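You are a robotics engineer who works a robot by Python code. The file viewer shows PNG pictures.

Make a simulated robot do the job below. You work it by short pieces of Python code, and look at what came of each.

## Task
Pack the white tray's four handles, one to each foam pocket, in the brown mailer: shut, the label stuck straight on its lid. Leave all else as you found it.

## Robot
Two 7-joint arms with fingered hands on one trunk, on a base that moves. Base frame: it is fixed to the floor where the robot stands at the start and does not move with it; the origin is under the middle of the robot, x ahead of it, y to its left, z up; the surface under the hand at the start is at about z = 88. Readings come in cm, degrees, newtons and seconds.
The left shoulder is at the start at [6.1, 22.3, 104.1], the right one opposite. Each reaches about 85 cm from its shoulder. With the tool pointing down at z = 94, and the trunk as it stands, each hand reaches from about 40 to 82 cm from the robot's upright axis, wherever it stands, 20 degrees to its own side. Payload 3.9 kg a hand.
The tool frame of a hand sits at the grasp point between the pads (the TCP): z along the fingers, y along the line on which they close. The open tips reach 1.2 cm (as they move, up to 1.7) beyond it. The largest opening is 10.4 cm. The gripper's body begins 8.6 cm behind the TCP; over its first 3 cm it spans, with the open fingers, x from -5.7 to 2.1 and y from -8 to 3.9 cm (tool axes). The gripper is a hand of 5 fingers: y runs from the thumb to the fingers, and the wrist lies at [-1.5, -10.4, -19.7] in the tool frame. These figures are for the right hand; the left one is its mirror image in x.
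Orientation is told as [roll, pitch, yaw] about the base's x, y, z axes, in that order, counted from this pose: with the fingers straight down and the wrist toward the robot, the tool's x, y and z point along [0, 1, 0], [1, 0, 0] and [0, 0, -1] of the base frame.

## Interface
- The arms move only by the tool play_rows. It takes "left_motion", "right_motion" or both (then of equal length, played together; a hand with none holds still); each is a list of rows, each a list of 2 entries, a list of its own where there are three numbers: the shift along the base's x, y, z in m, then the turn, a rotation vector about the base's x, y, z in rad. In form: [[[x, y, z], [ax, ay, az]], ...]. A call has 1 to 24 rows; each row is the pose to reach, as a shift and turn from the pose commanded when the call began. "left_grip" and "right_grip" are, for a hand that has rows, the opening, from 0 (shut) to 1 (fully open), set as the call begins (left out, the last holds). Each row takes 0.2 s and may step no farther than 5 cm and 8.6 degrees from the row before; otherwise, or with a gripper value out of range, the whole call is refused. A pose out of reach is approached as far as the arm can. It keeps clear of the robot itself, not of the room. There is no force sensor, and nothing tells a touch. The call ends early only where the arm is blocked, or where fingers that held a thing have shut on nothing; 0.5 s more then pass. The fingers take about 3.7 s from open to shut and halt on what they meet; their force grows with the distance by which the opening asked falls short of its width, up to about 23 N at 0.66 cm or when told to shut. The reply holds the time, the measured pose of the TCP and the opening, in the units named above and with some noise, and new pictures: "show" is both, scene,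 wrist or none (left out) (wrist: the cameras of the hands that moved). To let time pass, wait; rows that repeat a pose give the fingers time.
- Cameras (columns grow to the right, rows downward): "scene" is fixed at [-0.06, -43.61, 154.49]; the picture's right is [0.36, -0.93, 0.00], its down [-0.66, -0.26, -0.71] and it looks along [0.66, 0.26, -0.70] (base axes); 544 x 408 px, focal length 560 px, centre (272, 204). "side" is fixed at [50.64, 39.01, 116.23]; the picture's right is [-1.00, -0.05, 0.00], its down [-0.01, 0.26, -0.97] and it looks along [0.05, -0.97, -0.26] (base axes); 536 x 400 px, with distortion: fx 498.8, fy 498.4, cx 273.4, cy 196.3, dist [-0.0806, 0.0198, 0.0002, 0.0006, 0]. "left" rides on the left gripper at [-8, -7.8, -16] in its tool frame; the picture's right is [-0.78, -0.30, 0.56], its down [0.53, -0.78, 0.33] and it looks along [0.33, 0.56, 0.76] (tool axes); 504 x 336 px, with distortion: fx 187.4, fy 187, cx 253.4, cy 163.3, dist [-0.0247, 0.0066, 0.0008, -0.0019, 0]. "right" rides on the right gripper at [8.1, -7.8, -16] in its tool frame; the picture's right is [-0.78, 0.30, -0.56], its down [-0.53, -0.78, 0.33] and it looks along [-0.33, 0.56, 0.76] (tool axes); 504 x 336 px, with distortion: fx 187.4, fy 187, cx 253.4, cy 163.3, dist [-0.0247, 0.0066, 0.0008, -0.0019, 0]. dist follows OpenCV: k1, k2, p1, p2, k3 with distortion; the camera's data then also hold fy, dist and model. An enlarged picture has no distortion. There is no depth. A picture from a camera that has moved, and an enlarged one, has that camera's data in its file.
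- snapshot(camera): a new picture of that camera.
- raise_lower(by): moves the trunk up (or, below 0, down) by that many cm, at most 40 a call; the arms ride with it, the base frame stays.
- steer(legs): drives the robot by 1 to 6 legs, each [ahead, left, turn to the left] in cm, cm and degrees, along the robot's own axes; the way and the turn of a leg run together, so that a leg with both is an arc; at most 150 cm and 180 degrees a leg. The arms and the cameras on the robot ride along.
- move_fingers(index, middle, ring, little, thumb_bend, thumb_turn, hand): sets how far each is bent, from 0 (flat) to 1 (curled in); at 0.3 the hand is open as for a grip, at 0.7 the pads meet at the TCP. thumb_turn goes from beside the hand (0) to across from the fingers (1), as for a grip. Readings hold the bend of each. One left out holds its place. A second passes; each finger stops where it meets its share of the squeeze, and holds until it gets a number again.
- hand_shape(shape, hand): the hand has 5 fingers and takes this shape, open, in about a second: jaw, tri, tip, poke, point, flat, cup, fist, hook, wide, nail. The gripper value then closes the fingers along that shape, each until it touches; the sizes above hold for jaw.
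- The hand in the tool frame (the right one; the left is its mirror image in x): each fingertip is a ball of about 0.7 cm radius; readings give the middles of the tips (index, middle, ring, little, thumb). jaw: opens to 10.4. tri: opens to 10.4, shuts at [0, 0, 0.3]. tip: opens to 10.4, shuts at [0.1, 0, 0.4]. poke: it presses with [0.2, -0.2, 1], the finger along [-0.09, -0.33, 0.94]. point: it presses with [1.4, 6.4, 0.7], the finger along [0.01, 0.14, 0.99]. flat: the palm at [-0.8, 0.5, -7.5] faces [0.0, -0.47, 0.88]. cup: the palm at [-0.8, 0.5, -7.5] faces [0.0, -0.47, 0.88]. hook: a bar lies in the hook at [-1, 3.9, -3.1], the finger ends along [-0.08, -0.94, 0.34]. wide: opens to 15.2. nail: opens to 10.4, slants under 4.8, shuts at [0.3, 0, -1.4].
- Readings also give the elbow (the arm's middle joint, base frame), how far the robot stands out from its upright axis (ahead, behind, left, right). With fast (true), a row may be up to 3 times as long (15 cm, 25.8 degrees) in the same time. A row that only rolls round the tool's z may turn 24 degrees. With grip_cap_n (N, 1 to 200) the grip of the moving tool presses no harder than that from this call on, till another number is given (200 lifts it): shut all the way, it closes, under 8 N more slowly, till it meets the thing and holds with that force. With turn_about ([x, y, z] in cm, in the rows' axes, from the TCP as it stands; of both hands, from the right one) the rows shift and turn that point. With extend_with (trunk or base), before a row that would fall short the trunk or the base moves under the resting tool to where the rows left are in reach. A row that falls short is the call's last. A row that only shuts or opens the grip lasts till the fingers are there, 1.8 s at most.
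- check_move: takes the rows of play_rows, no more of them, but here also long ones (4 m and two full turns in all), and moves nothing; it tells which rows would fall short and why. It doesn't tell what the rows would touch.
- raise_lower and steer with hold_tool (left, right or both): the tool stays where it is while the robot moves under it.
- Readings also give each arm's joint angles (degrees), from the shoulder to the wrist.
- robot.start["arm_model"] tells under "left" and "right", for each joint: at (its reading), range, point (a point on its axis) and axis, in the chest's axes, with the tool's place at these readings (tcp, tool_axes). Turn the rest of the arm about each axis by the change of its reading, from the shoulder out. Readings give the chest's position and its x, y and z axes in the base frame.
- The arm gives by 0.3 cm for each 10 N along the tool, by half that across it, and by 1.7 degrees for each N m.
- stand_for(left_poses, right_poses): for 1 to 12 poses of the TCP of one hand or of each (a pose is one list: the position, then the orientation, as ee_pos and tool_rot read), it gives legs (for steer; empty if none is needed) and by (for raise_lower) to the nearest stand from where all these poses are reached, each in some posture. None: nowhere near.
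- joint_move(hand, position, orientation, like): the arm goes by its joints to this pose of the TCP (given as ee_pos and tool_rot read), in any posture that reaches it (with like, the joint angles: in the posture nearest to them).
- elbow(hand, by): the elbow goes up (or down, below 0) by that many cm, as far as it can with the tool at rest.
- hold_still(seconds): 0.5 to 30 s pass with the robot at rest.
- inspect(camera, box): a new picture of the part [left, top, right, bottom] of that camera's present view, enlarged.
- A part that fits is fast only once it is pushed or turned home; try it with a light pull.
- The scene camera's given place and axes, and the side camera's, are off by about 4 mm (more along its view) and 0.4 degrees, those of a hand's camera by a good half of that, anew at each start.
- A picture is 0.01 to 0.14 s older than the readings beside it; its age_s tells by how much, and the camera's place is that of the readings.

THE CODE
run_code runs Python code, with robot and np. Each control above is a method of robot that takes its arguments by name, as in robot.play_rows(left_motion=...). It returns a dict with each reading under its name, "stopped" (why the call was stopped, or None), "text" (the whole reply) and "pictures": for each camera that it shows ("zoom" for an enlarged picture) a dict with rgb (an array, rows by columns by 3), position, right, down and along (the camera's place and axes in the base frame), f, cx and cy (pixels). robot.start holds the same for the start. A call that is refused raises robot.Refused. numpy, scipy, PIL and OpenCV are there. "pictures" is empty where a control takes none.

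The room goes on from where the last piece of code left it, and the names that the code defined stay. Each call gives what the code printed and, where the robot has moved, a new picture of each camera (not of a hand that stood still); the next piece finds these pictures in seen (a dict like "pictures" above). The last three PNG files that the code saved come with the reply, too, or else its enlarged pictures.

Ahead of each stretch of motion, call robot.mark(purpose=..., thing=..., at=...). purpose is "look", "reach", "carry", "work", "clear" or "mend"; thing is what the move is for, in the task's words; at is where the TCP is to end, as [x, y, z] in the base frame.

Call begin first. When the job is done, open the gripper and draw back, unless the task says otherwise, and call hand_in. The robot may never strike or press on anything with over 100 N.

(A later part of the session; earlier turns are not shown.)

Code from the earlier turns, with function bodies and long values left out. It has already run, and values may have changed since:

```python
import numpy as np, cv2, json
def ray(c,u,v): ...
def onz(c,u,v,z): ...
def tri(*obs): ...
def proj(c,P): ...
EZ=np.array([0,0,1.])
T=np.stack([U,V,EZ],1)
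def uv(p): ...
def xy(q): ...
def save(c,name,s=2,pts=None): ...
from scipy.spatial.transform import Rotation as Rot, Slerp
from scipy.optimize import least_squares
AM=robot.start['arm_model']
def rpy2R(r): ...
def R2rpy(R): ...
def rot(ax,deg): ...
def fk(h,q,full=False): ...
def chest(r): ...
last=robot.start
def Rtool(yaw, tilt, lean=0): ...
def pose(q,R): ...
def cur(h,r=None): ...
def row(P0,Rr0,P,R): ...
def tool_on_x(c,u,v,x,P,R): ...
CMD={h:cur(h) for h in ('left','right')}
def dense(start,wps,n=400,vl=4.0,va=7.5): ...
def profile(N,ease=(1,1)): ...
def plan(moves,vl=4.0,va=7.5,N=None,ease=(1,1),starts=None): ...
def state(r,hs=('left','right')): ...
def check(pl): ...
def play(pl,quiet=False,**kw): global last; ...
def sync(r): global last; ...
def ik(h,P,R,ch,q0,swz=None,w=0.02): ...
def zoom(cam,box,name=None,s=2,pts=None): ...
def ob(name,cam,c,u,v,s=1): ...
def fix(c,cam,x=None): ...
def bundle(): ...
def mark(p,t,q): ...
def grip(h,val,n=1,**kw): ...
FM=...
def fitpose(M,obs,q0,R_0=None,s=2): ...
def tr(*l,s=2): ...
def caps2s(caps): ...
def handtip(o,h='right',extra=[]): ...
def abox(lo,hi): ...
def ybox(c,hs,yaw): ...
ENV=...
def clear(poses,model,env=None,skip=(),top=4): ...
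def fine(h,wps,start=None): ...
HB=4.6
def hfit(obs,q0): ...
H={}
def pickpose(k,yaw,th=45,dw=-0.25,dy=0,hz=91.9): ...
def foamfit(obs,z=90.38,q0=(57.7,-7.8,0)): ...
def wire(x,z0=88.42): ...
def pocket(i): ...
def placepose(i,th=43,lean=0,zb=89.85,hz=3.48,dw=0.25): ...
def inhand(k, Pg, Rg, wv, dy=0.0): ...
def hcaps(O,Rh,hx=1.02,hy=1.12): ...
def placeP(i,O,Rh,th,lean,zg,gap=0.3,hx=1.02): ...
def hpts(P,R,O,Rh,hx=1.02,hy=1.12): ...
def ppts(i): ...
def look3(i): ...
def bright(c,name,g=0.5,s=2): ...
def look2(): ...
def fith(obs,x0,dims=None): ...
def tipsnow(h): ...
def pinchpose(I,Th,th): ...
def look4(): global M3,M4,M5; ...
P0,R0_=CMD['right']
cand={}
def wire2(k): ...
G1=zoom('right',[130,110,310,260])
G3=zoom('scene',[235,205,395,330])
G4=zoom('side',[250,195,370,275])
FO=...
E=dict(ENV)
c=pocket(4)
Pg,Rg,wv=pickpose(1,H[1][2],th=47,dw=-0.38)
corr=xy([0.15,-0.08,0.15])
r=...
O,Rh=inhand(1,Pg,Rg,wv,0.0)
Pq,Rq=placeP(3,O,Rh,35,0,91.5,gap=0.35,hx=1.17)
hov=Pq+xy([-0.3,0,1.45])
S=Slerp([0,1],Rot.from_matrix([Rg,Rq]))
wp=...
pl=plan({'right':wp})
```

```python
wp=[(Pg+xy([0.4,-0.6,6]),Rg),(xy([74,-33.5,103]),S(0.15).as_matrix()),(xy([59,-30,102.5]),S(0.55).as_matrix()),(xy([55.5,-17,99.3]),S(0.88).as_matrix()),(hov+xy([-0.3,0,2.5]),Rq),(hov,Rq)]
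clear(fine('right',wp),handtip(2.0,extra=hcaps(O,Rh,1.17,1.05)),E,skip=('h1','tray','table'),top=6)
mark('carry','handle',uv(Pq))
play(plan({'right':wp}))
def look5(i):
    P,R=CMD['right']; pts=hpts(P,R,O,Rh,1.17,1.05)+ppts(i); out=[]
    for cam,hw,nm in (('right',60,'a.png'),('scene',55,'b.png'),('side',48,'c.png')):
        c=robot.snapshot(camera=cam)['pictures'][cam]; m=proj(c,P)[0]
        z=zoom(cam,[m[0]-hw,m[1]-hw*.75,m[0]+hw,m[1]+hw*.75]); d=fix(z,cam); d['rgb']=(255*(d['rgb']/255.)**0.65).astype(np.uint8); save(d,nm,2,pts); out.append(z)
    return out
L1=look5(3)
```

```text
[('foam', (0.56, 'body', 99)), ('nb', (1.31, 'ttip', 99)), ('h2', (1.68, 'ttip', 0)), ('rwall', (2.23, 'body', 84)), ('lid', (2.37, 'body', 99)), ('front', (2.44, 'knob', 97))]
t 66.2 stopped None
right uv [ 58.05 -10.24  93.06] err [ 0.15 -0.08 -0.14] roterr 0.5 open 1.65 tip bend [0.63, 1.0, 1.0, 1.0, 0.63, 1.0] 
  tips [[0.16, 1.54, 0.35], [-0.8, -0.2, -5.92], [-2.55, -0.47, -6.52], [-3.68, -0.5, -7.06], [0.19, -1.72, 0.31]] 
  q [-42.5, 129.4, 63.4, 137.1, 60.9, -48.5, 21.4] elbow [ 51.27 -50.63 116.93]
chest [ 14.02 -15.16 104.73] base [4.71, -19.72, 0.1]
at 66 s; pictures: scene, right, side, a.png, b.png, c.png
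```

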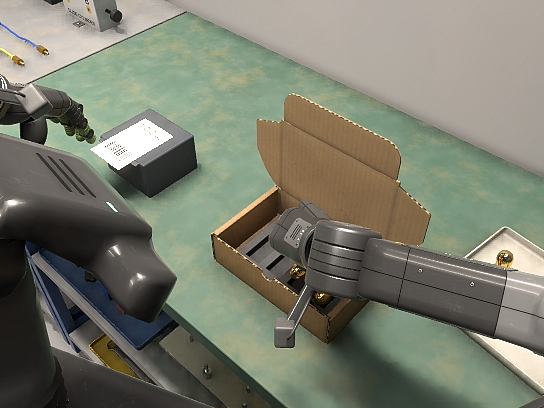

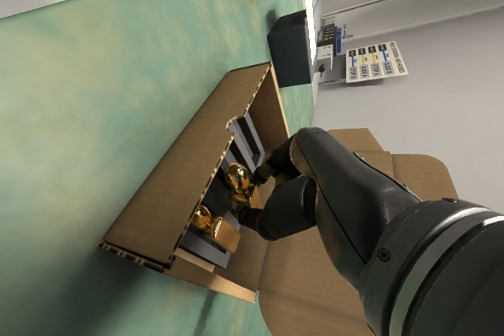

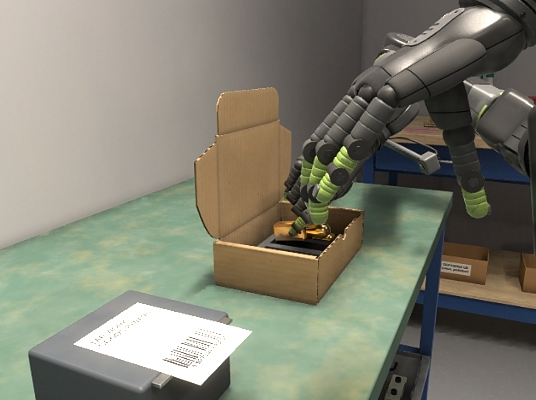

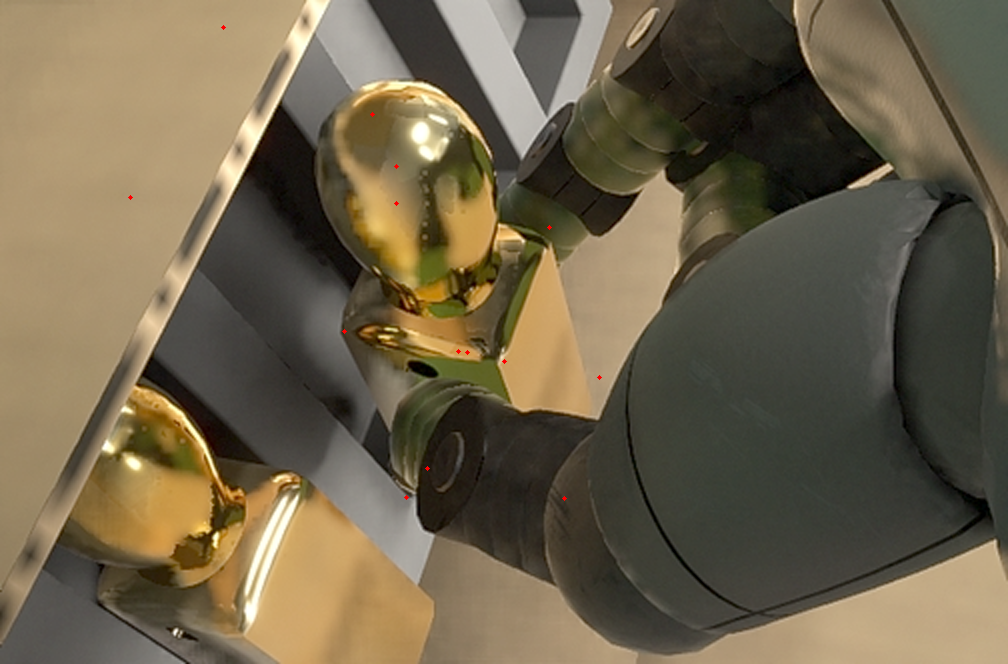

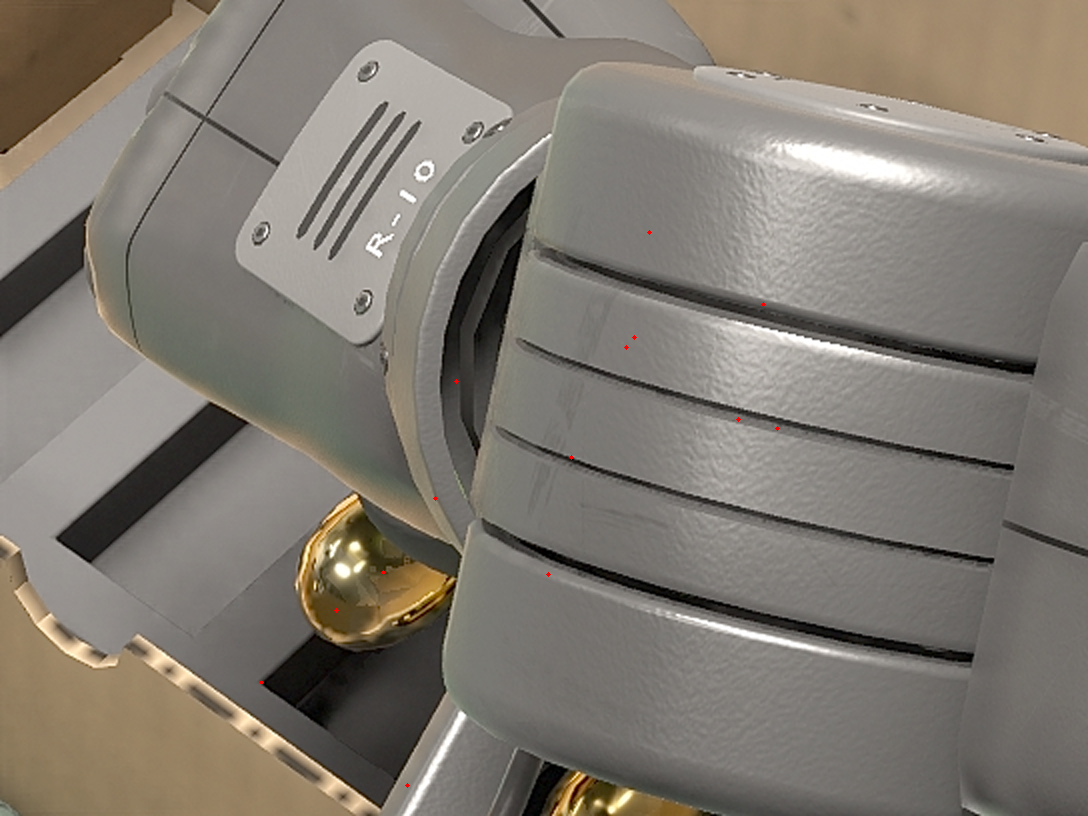

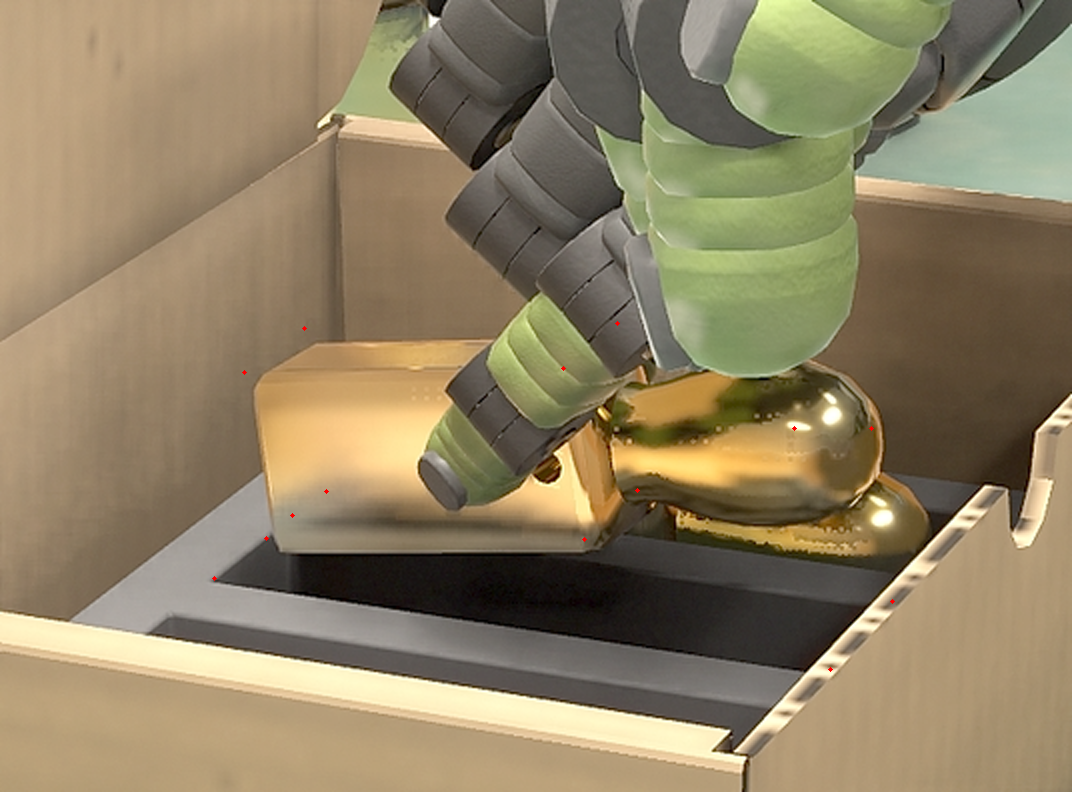

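```python
def fith2(obs,fobs,x0,i):
    def f(x):
        p=xy(x[:3]); R=T@Rot.from_euler('xyz',x[3:6],degrees=True).as_matrix(); hy_,hx_,hb,hk=x[6:10]
        e=[(x[6:10]-[1.03,1.16,4.6,7.2])/0.03,x[10:13]/0.05]
        def cc(cam,c):
            d=fix(c,cam)
            if cam=='right': d['position']=d['position']+xy(x[10:13])
            return d
        for cam,c,m,u,v in obs:
            l={'b':0,'s':-hb,'k':-hk,'h':-4.08}[m[0]]
            e.append((proj(cc(cam,c),p+R@[l,m[1]*hy_,m[2]*hx_])[0]-np.array([u,v])/2)*(0.6 if m[0]=='k' else 1))
        for cam,c,n,u,v in fobs:
            e.append(2*(proj(cc(cam,c),xy([FO[0],FO[1],90.38])+T@rot(EZ,FO[2])@FM[n])[0]-np.array([u,v])/2))
        return np.concatenate(e)
    r=least_squares(f,np.r_[x0,1.03,1.16,4.6,7.2,0,0,0]); x=r.x; print(x,'rms',np.sqrt(np.mean(r.fun**2)).round(2))
    R=Rot.from_euler('xyz',x[3:6],degrees=True).as_matrix(); c=pocket(i)+[0,0,90.38]; Rp=rot(EZ,FO[2])
    for l in (0,-x[8]): print('lower corners rel. pocket',[((x[:3]+R@[l,a*x[6],-x[7]]-c)@Rp).round(2).tolist() for a in (1,-1)])
    print('tip',(x[:3]+R@[-8.35,0,0]-c)@Rp); return x
print({n:(proj(fix(L1[0],'right'),xy([FO[0],FO[1],90.38])+T@rot(EZ,FO[2])@FM[n])[0]*2).round().tolist() for n in ('p1b','p1c','p2b','p2c','p3c')})
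x=fith2([('side',L1[2],('b',1,1),254,380),('side',L1[2],('b',-1,1),316,341),('side',L1[2],('b',1,-1),277,555),('side',L1[2],('s',1,-1),592,553),('side',L1[2],('h',1,0),546,468),('side',L1[2],('k',0,0),800,441),('right',L1[0],('s',1,1),552,240),('right',L1[0],('s',-1,1),498,363),('right',L1[0],('s',-1,-1),340,333),('right',L1[0],('h',-1,0),422,369),('right',L1[0],('k',0,0),404,175),('scene',L1[1],('k',0,0),374,574)],[('right',L1[0],'p1b',580,14),('right',L1[0],'p1c',546,112)],[61.5,-10,92,0,8,0],3)
```

```text
{'p1b': [579.0, 12.0], 'p1c': [542.0, 115.0], 'p2b': [524.0, 167.0], 'p2c': [480.0, 289.0], 'p3c': [406.0, 497.0]}
[ 61.38 -10.33  91.83  -0.     9.39  -0.96   1.03   1.21   4.57   7.23  -0.05  -0.02  -0.07] rms 1.77
lower corners rel. pocket [[3.62, 0.81, 0.26], [3.55, -1.25, 0.26]]
lower corners rel. pocket [[-0.89, 0.95, 1.01], [-0.95, -1.11, 1.01]]
tip [-4.45  0.03  2.82]
at 66 s; pictures: none, as the robot has not moved
```

```python
P0,R0_=CMD['right']; R1=rot(EZ,1.5)@R0_
rows=[(P0+xy(d),R1) for d in ([0.0,0.15,-0.1],[0.1,0.16,-0.5],[0.3,0.16,-0.9],[0.48,0.16,-1.15])]
r=play({'right':rows})
L2=zoom('side',[255,195,355,268]); bright(L2,'a.png',0.65)
L3=zoom('right',[180,130,310,250]); bright(L3,'b.png',0.6)
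```

```text
t 67.3 stopped None
right uv [ 58.57 -10.05  91.97] err [ 0.18 -0.06 -0.08] roterr 0.2 open 1.65 tip bend [0.63, 1.0, 1.0, 1.0, 0.63, 1.0] 
  tips [[0.16, 1.54, 0.35], [-0.8, -0.2, -5.92], [-2.55, -0.47, -6.52], [-3.68, -0.5, -7.06], [0.17, -1.71, 0.26]] 
  q [-44.0, 129.4, 62.2, 136.3, 59.1, -46.6, 20.0] elbow [ 51.65 -50.3  116.28]
chest [ 14.03 -15.16 104.73] base [4.71, -19.72, 0.1]
at 67 s; pictures: scene, right, side, a.png, b.png
```

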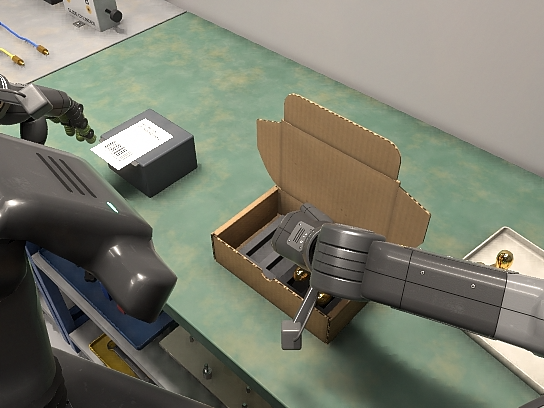

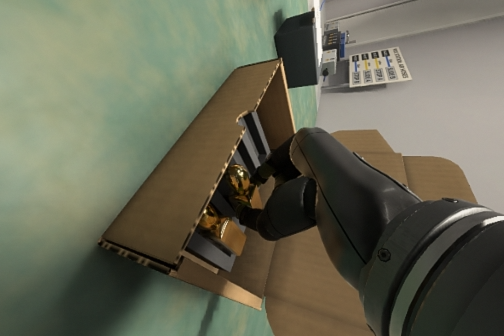

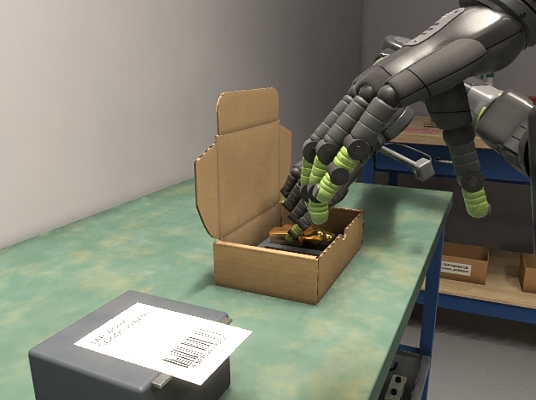

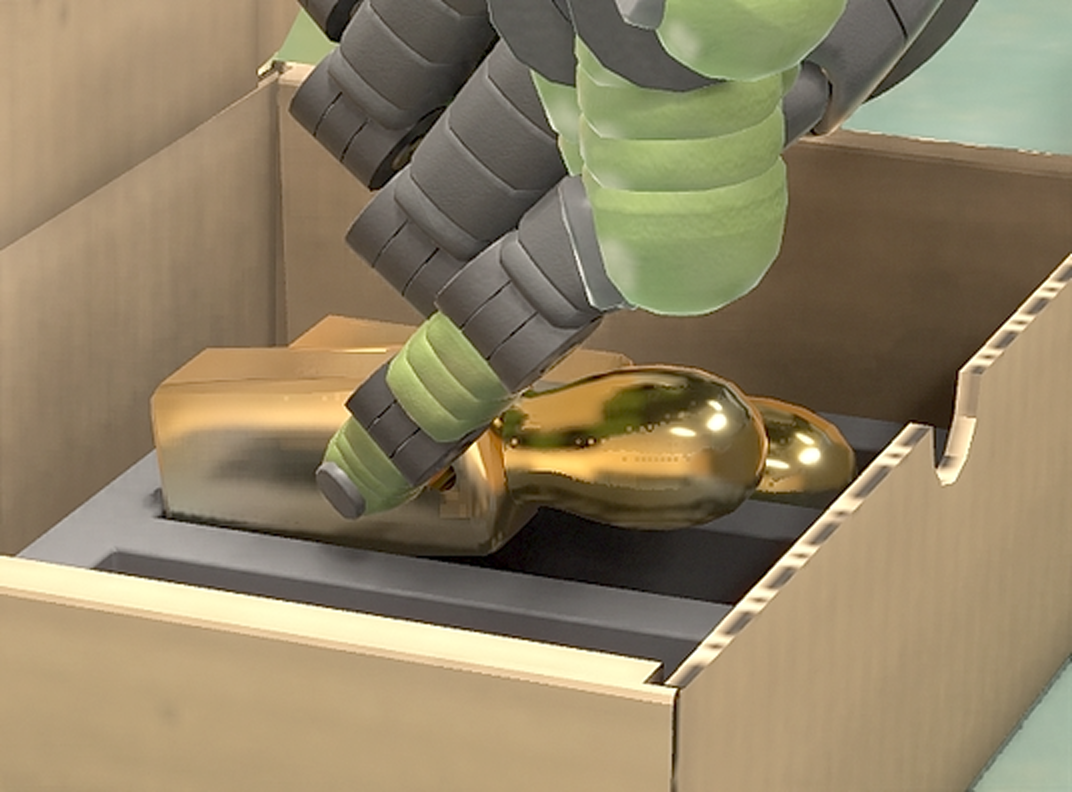

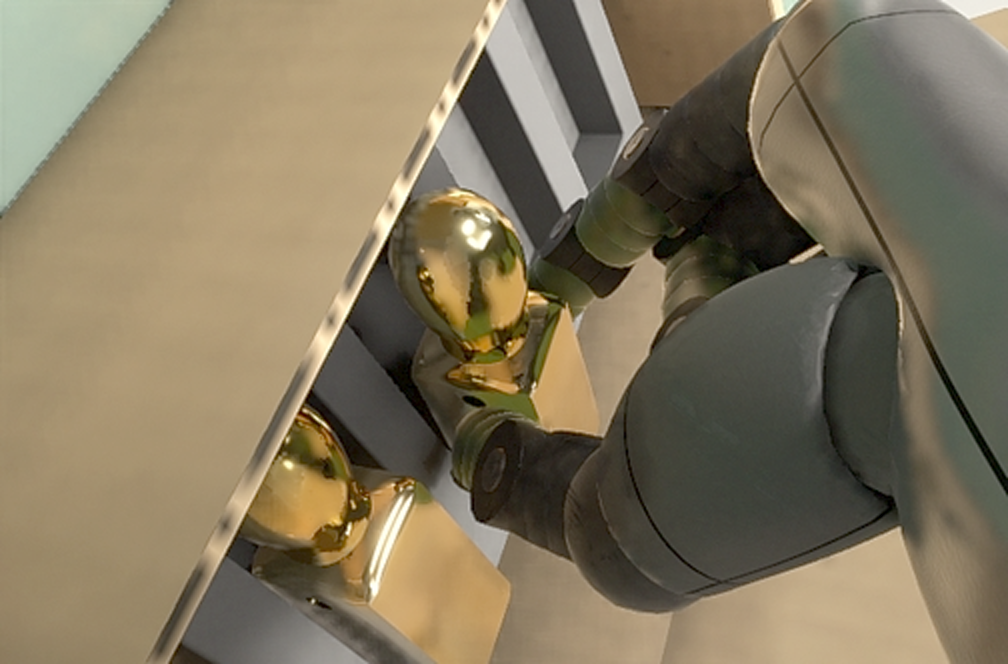

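```python
mark('clear','handle',uv(CMD['right'][0]))
grip('right',0.245)
L2=zoom('side',[255,195,355,268]); bright(L2,'a.png',0.65)
L3=zoom('right',[180,130,310,250]); bright(L3,'b.png',0.6)
```

```text
t 68.8 stopped None
right uv [ 58.45 -10.07  92.08] err [ 0.06 -0.08  0.03] roterr 0.1 open 2.67 tip bend [0.6, 0.95, 0.96, 0.97, 0.6, 1.0] 
  tips [[0.11, 2.03, 0.4], [-0.86, -0.33, -4.94], [-2.48, -0.76, -5.71], [-3.58, -0.83, -6.22], [0.03, -2.09, 0.28]] 
  q [-43.9, 129.5, 62.2, 136.3, 59.2, -46.6, 19.9] elbow [ 51.89 -50.16 116.22]
chest [ 14.   -15.15 104.73] base [4.71, -19.72, 0.1]
at 69 s; pictures: scene, right, side, a.png, b.png
```

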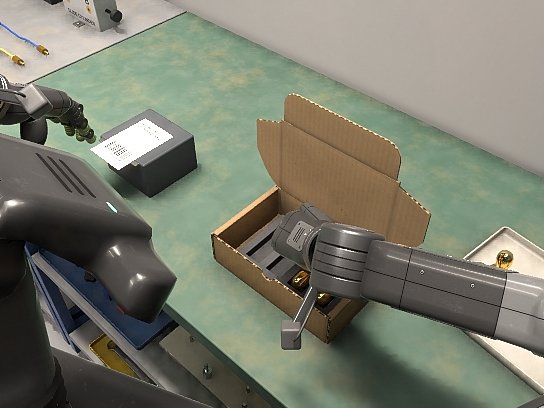

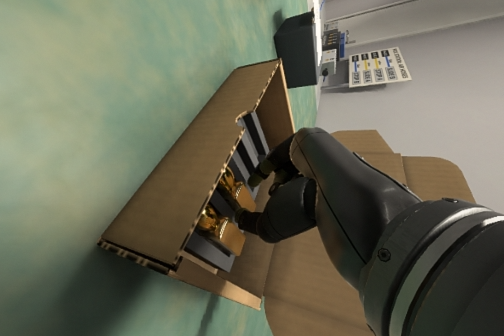

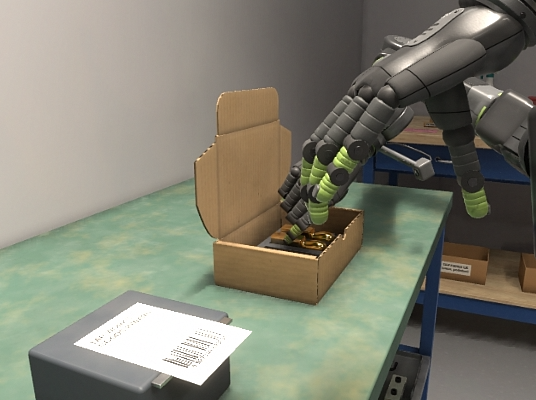

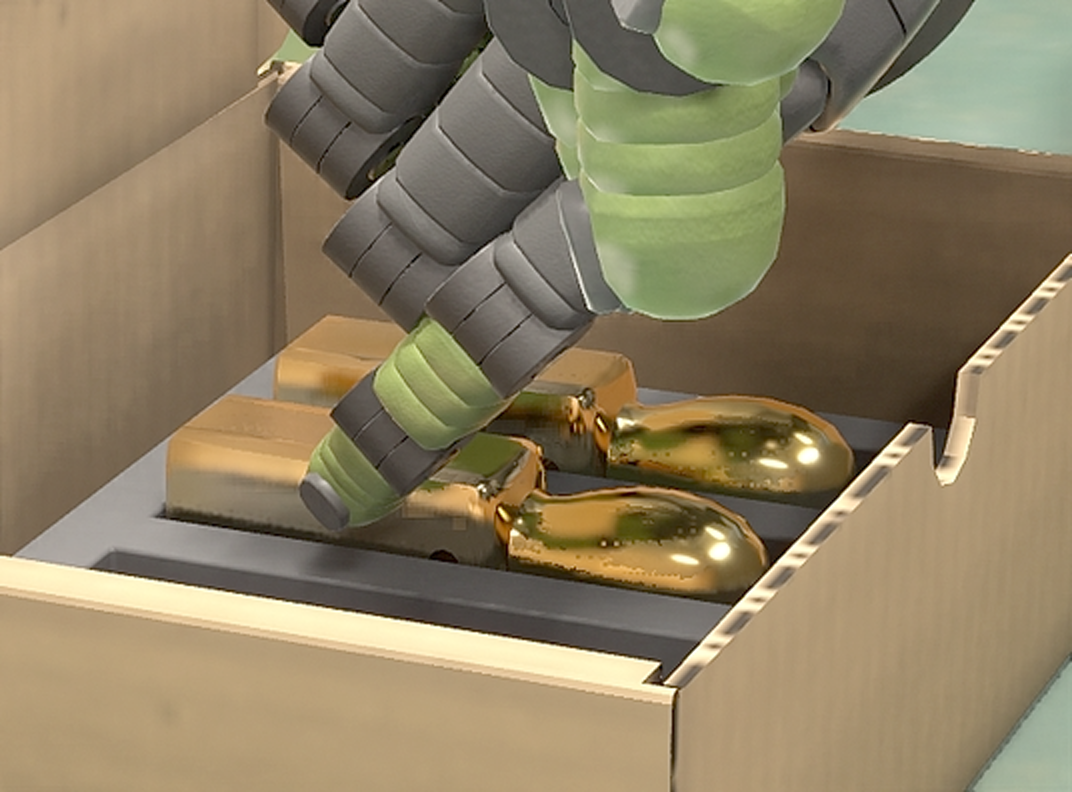

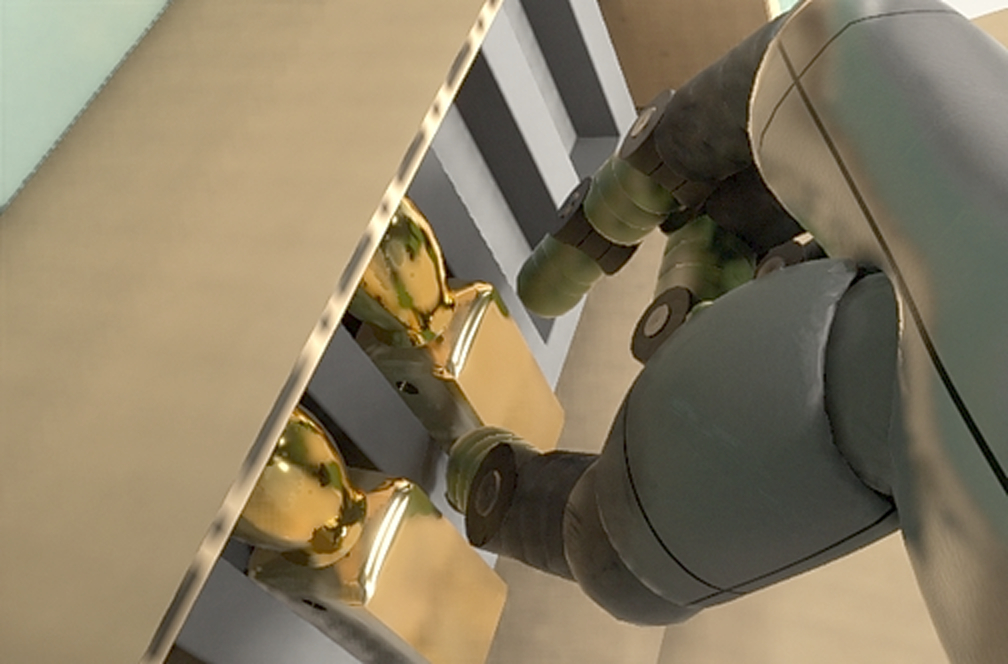

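```python
ENV.pop('h1',None)
P0,R0_=CMD['right']
Pg,Rg,wv=pickpose(2,H[2][2]+1,th=53,dw=-0.45,dy=0.1)
pre=Pg-2.2*wv+[0,0,0.6]
S=Slerp([0,1],Rot.from_matrix([R0_,Rg]))
wp=[(P0+xy([-1,0,3.2]),R0_),(xy([55.5,-17,99]),S(0.13).as_matrix()),(xy([59,-33,100.5]),S(0.5).as_matrix()),(xy([67.5,-38,97.5]),S(0.87).as_matrix()),(pre+xy([0.12,-0.06,0.18]),Rg)]
clear(fine('right',wp),handtip(2.67),skip=('table',),top=6); clear(fine('right',[(Pg,Rg)],(pre,Rg)),handtip(2.67))
pl=plan({'right':wp})
if check(plan({'right':wp+[(Pg,Rg)]})):
    mark('reach','handle',uv(Pg)); play(pl)
G1=zoom('right',[160,120,300,270]); save(fix(G1,'right'),'a.png',2,wire2(2)+wire2(3))
G2=zoom('scene',[450,235,544,320]); save(fix(G2,'scene'),'b.png',2,wire2(2)+wire2(3))
G3=zoom('scene',[235,205,395,330]); bright(G3,'c.png',0.7)
print(tipsnow('right')[[0,4]])
```

```text
[('h2', (1.01, 'ttip', 99)), ('tray', (1.09, 'curl', 99)), ('h3', (1.58, 'ttip', 99)), ('rwall', (3.32, 'ttip', 13)), ('front', (3.35, 'palm', 0)), ('lid', (3.77, 'curl', 0))]
[('h2', (0.1, 'ttip', 70)), ('h3', (0.13, 'ttip', 99)), ('tray', (0.31, 'curl', 99)), ('table', (2.21, 'curl', 99))]
21 rows: right hand would fall short: row 5, 6 (row 5: joint 4 at its end (1 is at the shoulder); short by 2.0 cm and 5.0 degrees; another posture of the arm reaches the last pose; with extend_with the robot looks for a place from which the rows are in reach)
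[[ 58.42  -8.05  91.6 ]
 [ 58.64 -12.16  91.7 ]]
at 69 s; pictures: scene, side, a.png, b.png, c.png
```

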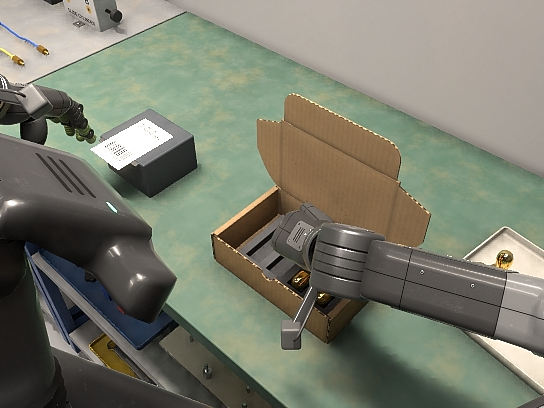

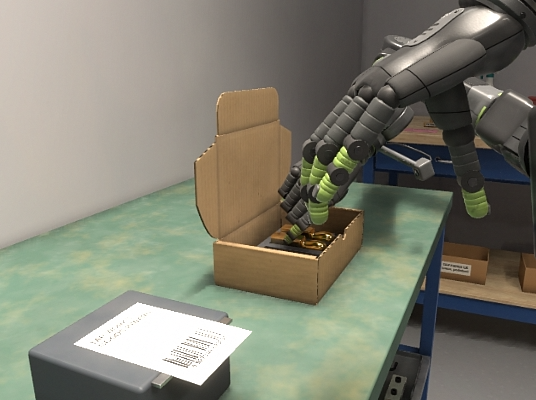

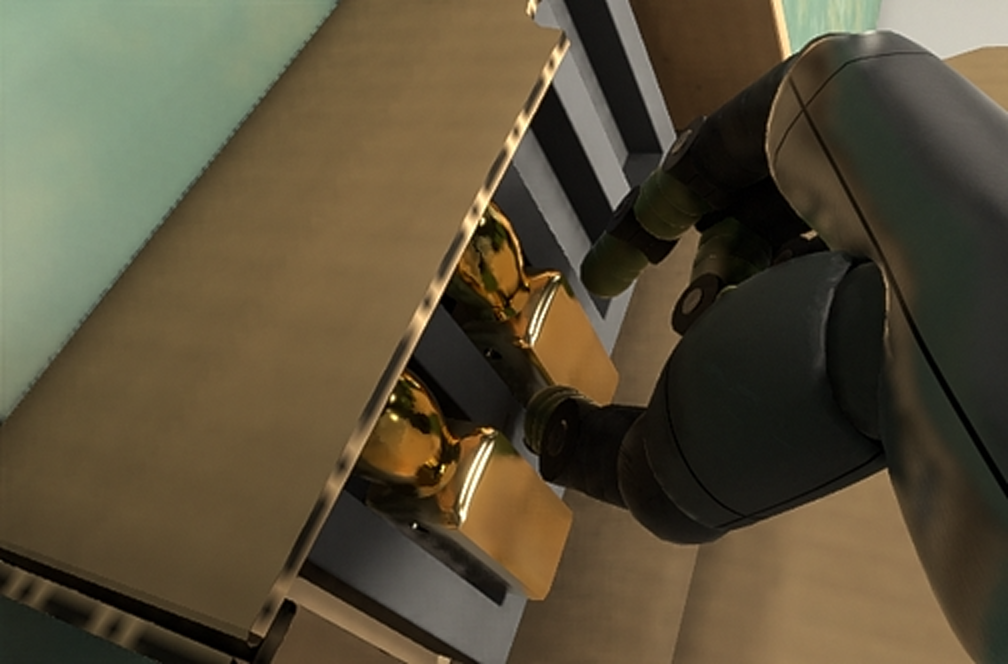

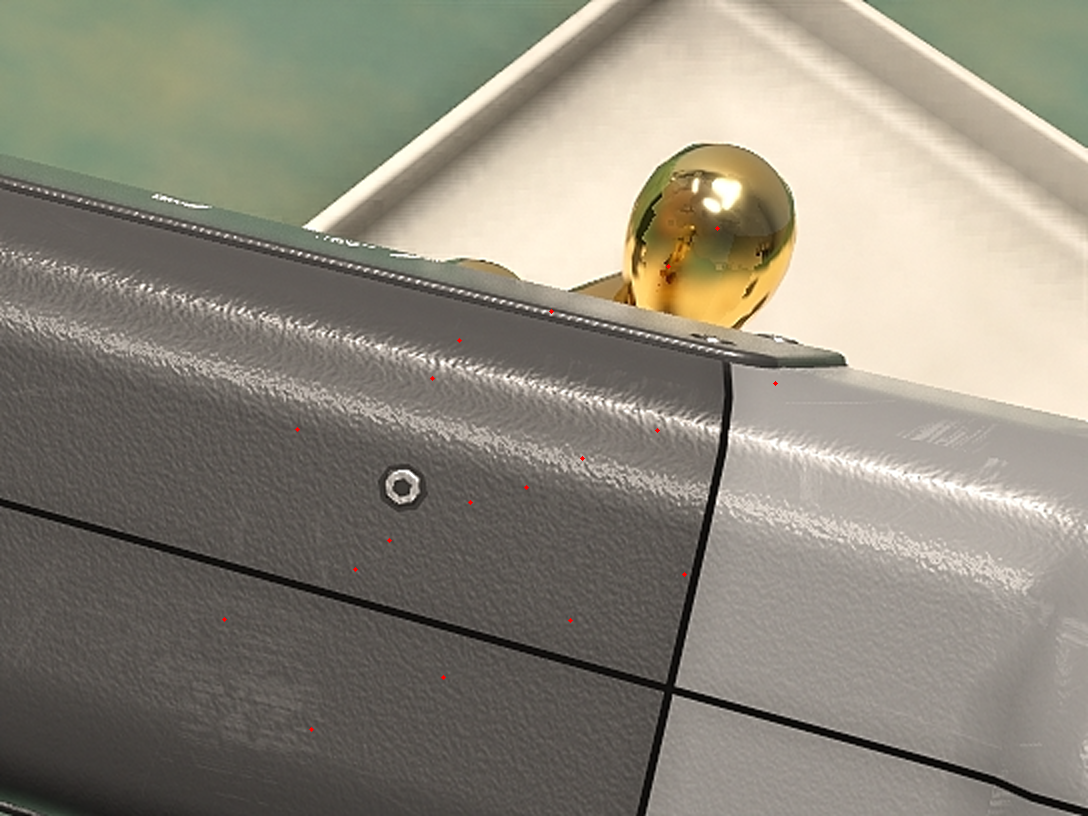

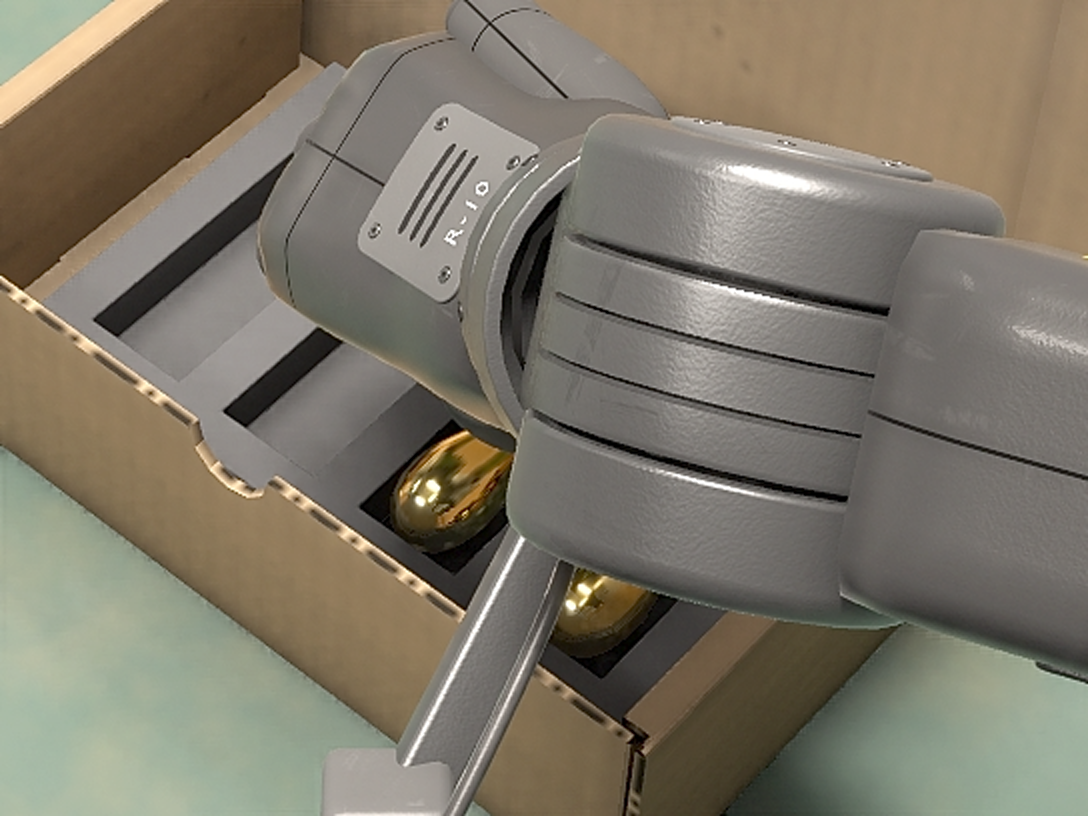

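```python
def wdist(h,poses):
    cp,cR=chest(last); sh=cp+cR@np.array(AM[h]['point'][1]); s=1 if h=='right' else -1
    return np.round([np.linalg.norm(P+R@[-1.5*s,-10.4,-19.7]-sh) for P,R in poses],0)
wp=[(P0+xy([-0.8,0,3.2]),R0_),(xy([56,-17,99.5]),Rtool(85,18)),(xy([59.5,-32,101]),Rtool(60,-12)),(xy([68,-37.5,98.5]),Rtool(10,-38)),(pre+xy([0.12,-0.06,0.18]),Rg)]
clear(fine('right',wp),handtip(2.67),skip=('table',),top=6)
pl=plan({'right':wp},va=8); print(wdist('right',pl['right']))
if check(plan({'right':wp+[(Pg,Rg)]},va=8)):
    mark('reach','handle',uv(Pg)); play(pl)
    G1=zoom('right',[160,120,300,270]); save(fix(G1,'right'),'a.png',2,wire2(2)+wire2(3))
    G2=zoom('scene',[450,235,544,320]); save(fix(G2,'scene'),'b.png',2,wire2(2)+wire2(3))
    G3=zoom('scene',[235,205,395,330]); bright(G3,'c.png',0.7)
    print(tipsnow('right')[[0,4]])
```

```text
[('h2', (1.01, 'ttip', 99)), ('tray', (1.09, 'curl', 99)), ('h3', (1.58, 'ttip', 99)), ('wings', (1.72, 'curl', 27)), ('lid', (3.18, 'curl', 21)), ('front', (3.35, 'palm', 0))]
[27. 28. 29. 30. 31. 33. 35. 37. 38. 39. 39. 40. 40. 40. 40. 39. 38. 36. 34. 33. 32.]
22 rows: every row is in reach
t 73.5 stopped None
right uv [ 72.05 -33.54  92.83] err [-0.11 -0.1  -0.03] roterr 0.2 open 2.71 tip bend [0.6, 0.93, 0.95, 0.96, 0.6, 1.0] 
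  tips [[0.11, 2.03, 0.4], [-0.93, -0.31, -4.78], [-2.5, -0.68, -5.69], [-3.58, -0.83, -6.22], [0.03, -2.09, 0.28]] 
  q [-36.5, 77.7, 51.9, 126.9, 53.2, -44.7, 103.1] elbow [ 34.73 -65.99  99.5 ]
chest [ 13.88 -15.34 104.62] base [4.7, -19.72, 0.1]
[[ 74.08 -33.91  92.6 ]
 [ 70.26 -32.4   92.6 ]]
at 74 s; pictures: scene, right, side, a.png, b.png, c.png
```

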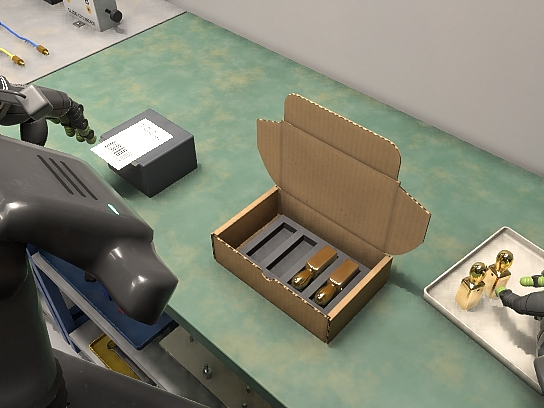

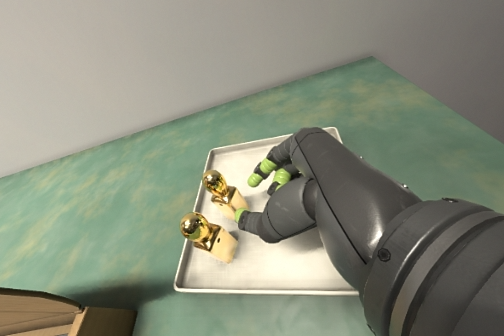

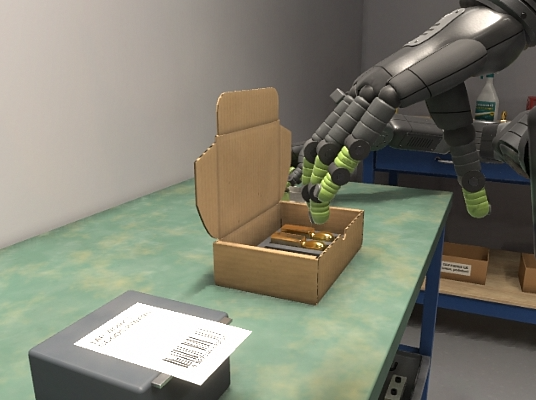

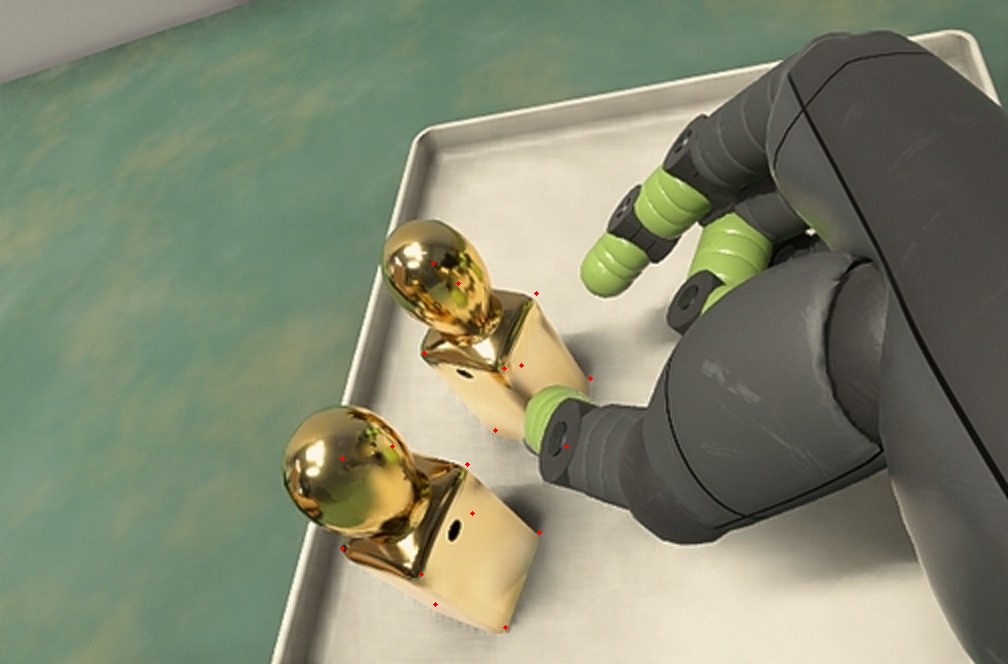

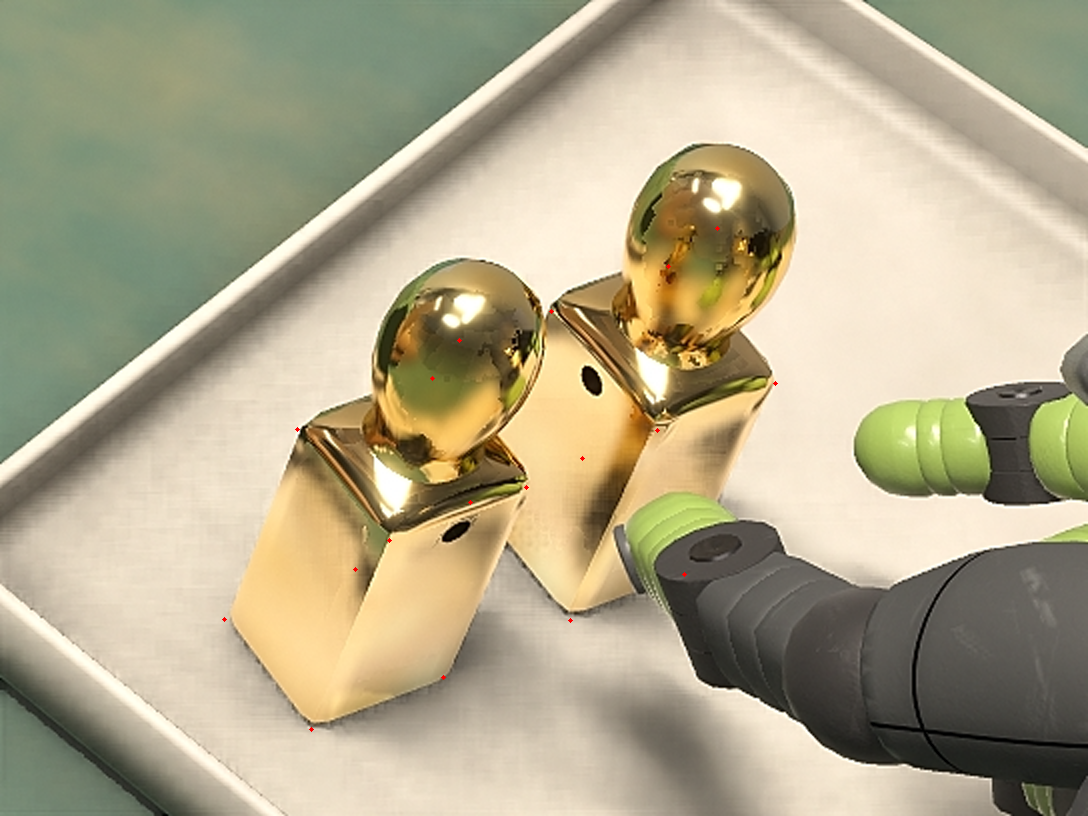

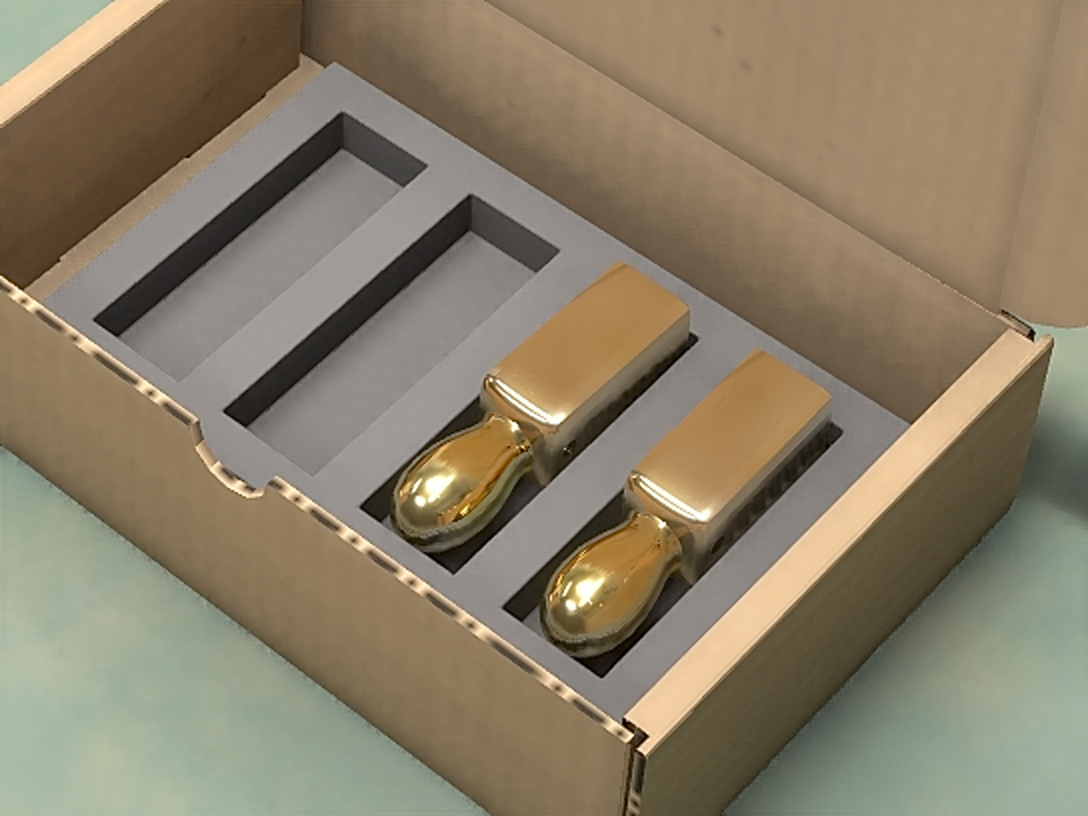

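```python
print(tr(('scene',G2,900,445),('right',G1,607,272)),tr(('scene',G2,672,542),('right',G1,556,420)))
FO=foamfit([('scene',G3,n,*p) for n,p in dict(BL=(334,62),p1a=(91,319),p1b=(342,111),p1c=(429,166),p2a=(221,410),p2b=(471,193),p2c=(561,250),p3a=(358,506),p4a=(500,606),p4d=(603,678),p4c=(844,430)).items()])
corr=xy([0.12,-0.0,0.18])
r=play(plan({'right':[(Pg+corr,Rg)]},vl=1.0))
G2=zoom('scene',[450,235,544,320],'a.png')
if r['stopped'] is None: r=grip('right',0.0,grip_cap_n=12)
E=dict(ENV); E['foam']=ybox([FO[0],FO[1],89.38],[5.48,8.58,1],FO[2]); c=pocket(3); E['nb']=ybox([c[0]+1.9,c[1]-0.1,90.25],[2.35,1.05,1.17],0)
O,Rh=inhand(2,Pg,Rg,wv,0.0)
Pq,Rq=placeP(2,O,Rh,30,0,91.5,gap=0.35,hx=1.17); print(uv(Pq))
hov=Pq+xy([-0.25,0.13,1.6])
wp=[(Pg+xy([-0.2,-0.9,4.5]),Rg),(xy([68,-36.5,101]),Rtool(10,-38)),(xy([59.5,-32,102]),Rtool(60,-12)),(xy([55.8,-17,100]),Rtool(85,18)),(hov+xy([-0.3,-0.3,2.5]),Rq),(hov,Rq)]
clear(fine('right',wp),handtip(2.0,extra=hcaps(O,Rh,1.17,1.05)),E,skip=('h2','tray','table'),top=6)
pl=plan({'right':wp},va=8); check(pl)
G5=zoom('right',[170,120,310,260],'b.png')
```

```text
(array([ 73.8 , -34.01,  92.88]), [0.05, 0.05]) (array([ 70.26, -32.36,  92.64]), [0.04, 0.04])
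foam [57.61 -8.16  0.75] 0.32
t 75.3 stopped None
right uv [ 73.04 -31.56  92.2 ] err [ 0.01 -0.2  -0.06] roterr 0.3 open 2.72 tip bend [0.6, 0.93, 0.95, 0.96, 0.6, 1.0] 
  tips [[0.11, 2.03, 0.4], [-0.93, -0.31, -4.78], [-2.5, -0.68, -5.69], [-3.58, -0.83, -6.22], [0.03, -2.09, 0.28]] 
  q [-36.0, 83.1, 47.3, 126.2, 47.1, -42.9, 112.0] elbow [ 36.98 -65.31 101.42]
chest [ 13.87 -15.34 104.63] base [4.71, -19.72, 0.1]
t 76.6 stopped None
right uv [ 72.95 -31.42  92.18] err [-0.07 -0.06 -0.08] roterr 0.3 open 1.81 tip bend [0.64, 0.96, 0.98, 0.99, 0.63, 1.0] 
  tips [[0.03, 1.44, 0.43], [-0.76, -0.29, -5.16], [-2.54, -0.71, -6.0], [-3.61, -0.76, -6.58], [-0.05, -1.64, 0.29]] 
  q [-36.0, 83.3, 47.2, 126.3, 47.0, -42.9, 112.2] elbow [ 36.9  -65.35 101.38]
chest [ 13.88 -15.35 104.63] base [4.71, -19.72, 0.1]
base edge z 89.47, body front edge z 90.03
[58.19 -6.15 91.76]
[('h3', (0.39, 'ttip', 0)), ('foam', (0.7, 'body', 99)), ('nb', (1.64, 'ttip', 99)), ('wings', (1.97, 'curl', 73)), ('lid', (2.37, 'body', 99)), ('front', (2.44, 'knob', 98))]
23 rows: every row is in reach
at 77 s; pictures: scene, right, side, a.png, b.png
```

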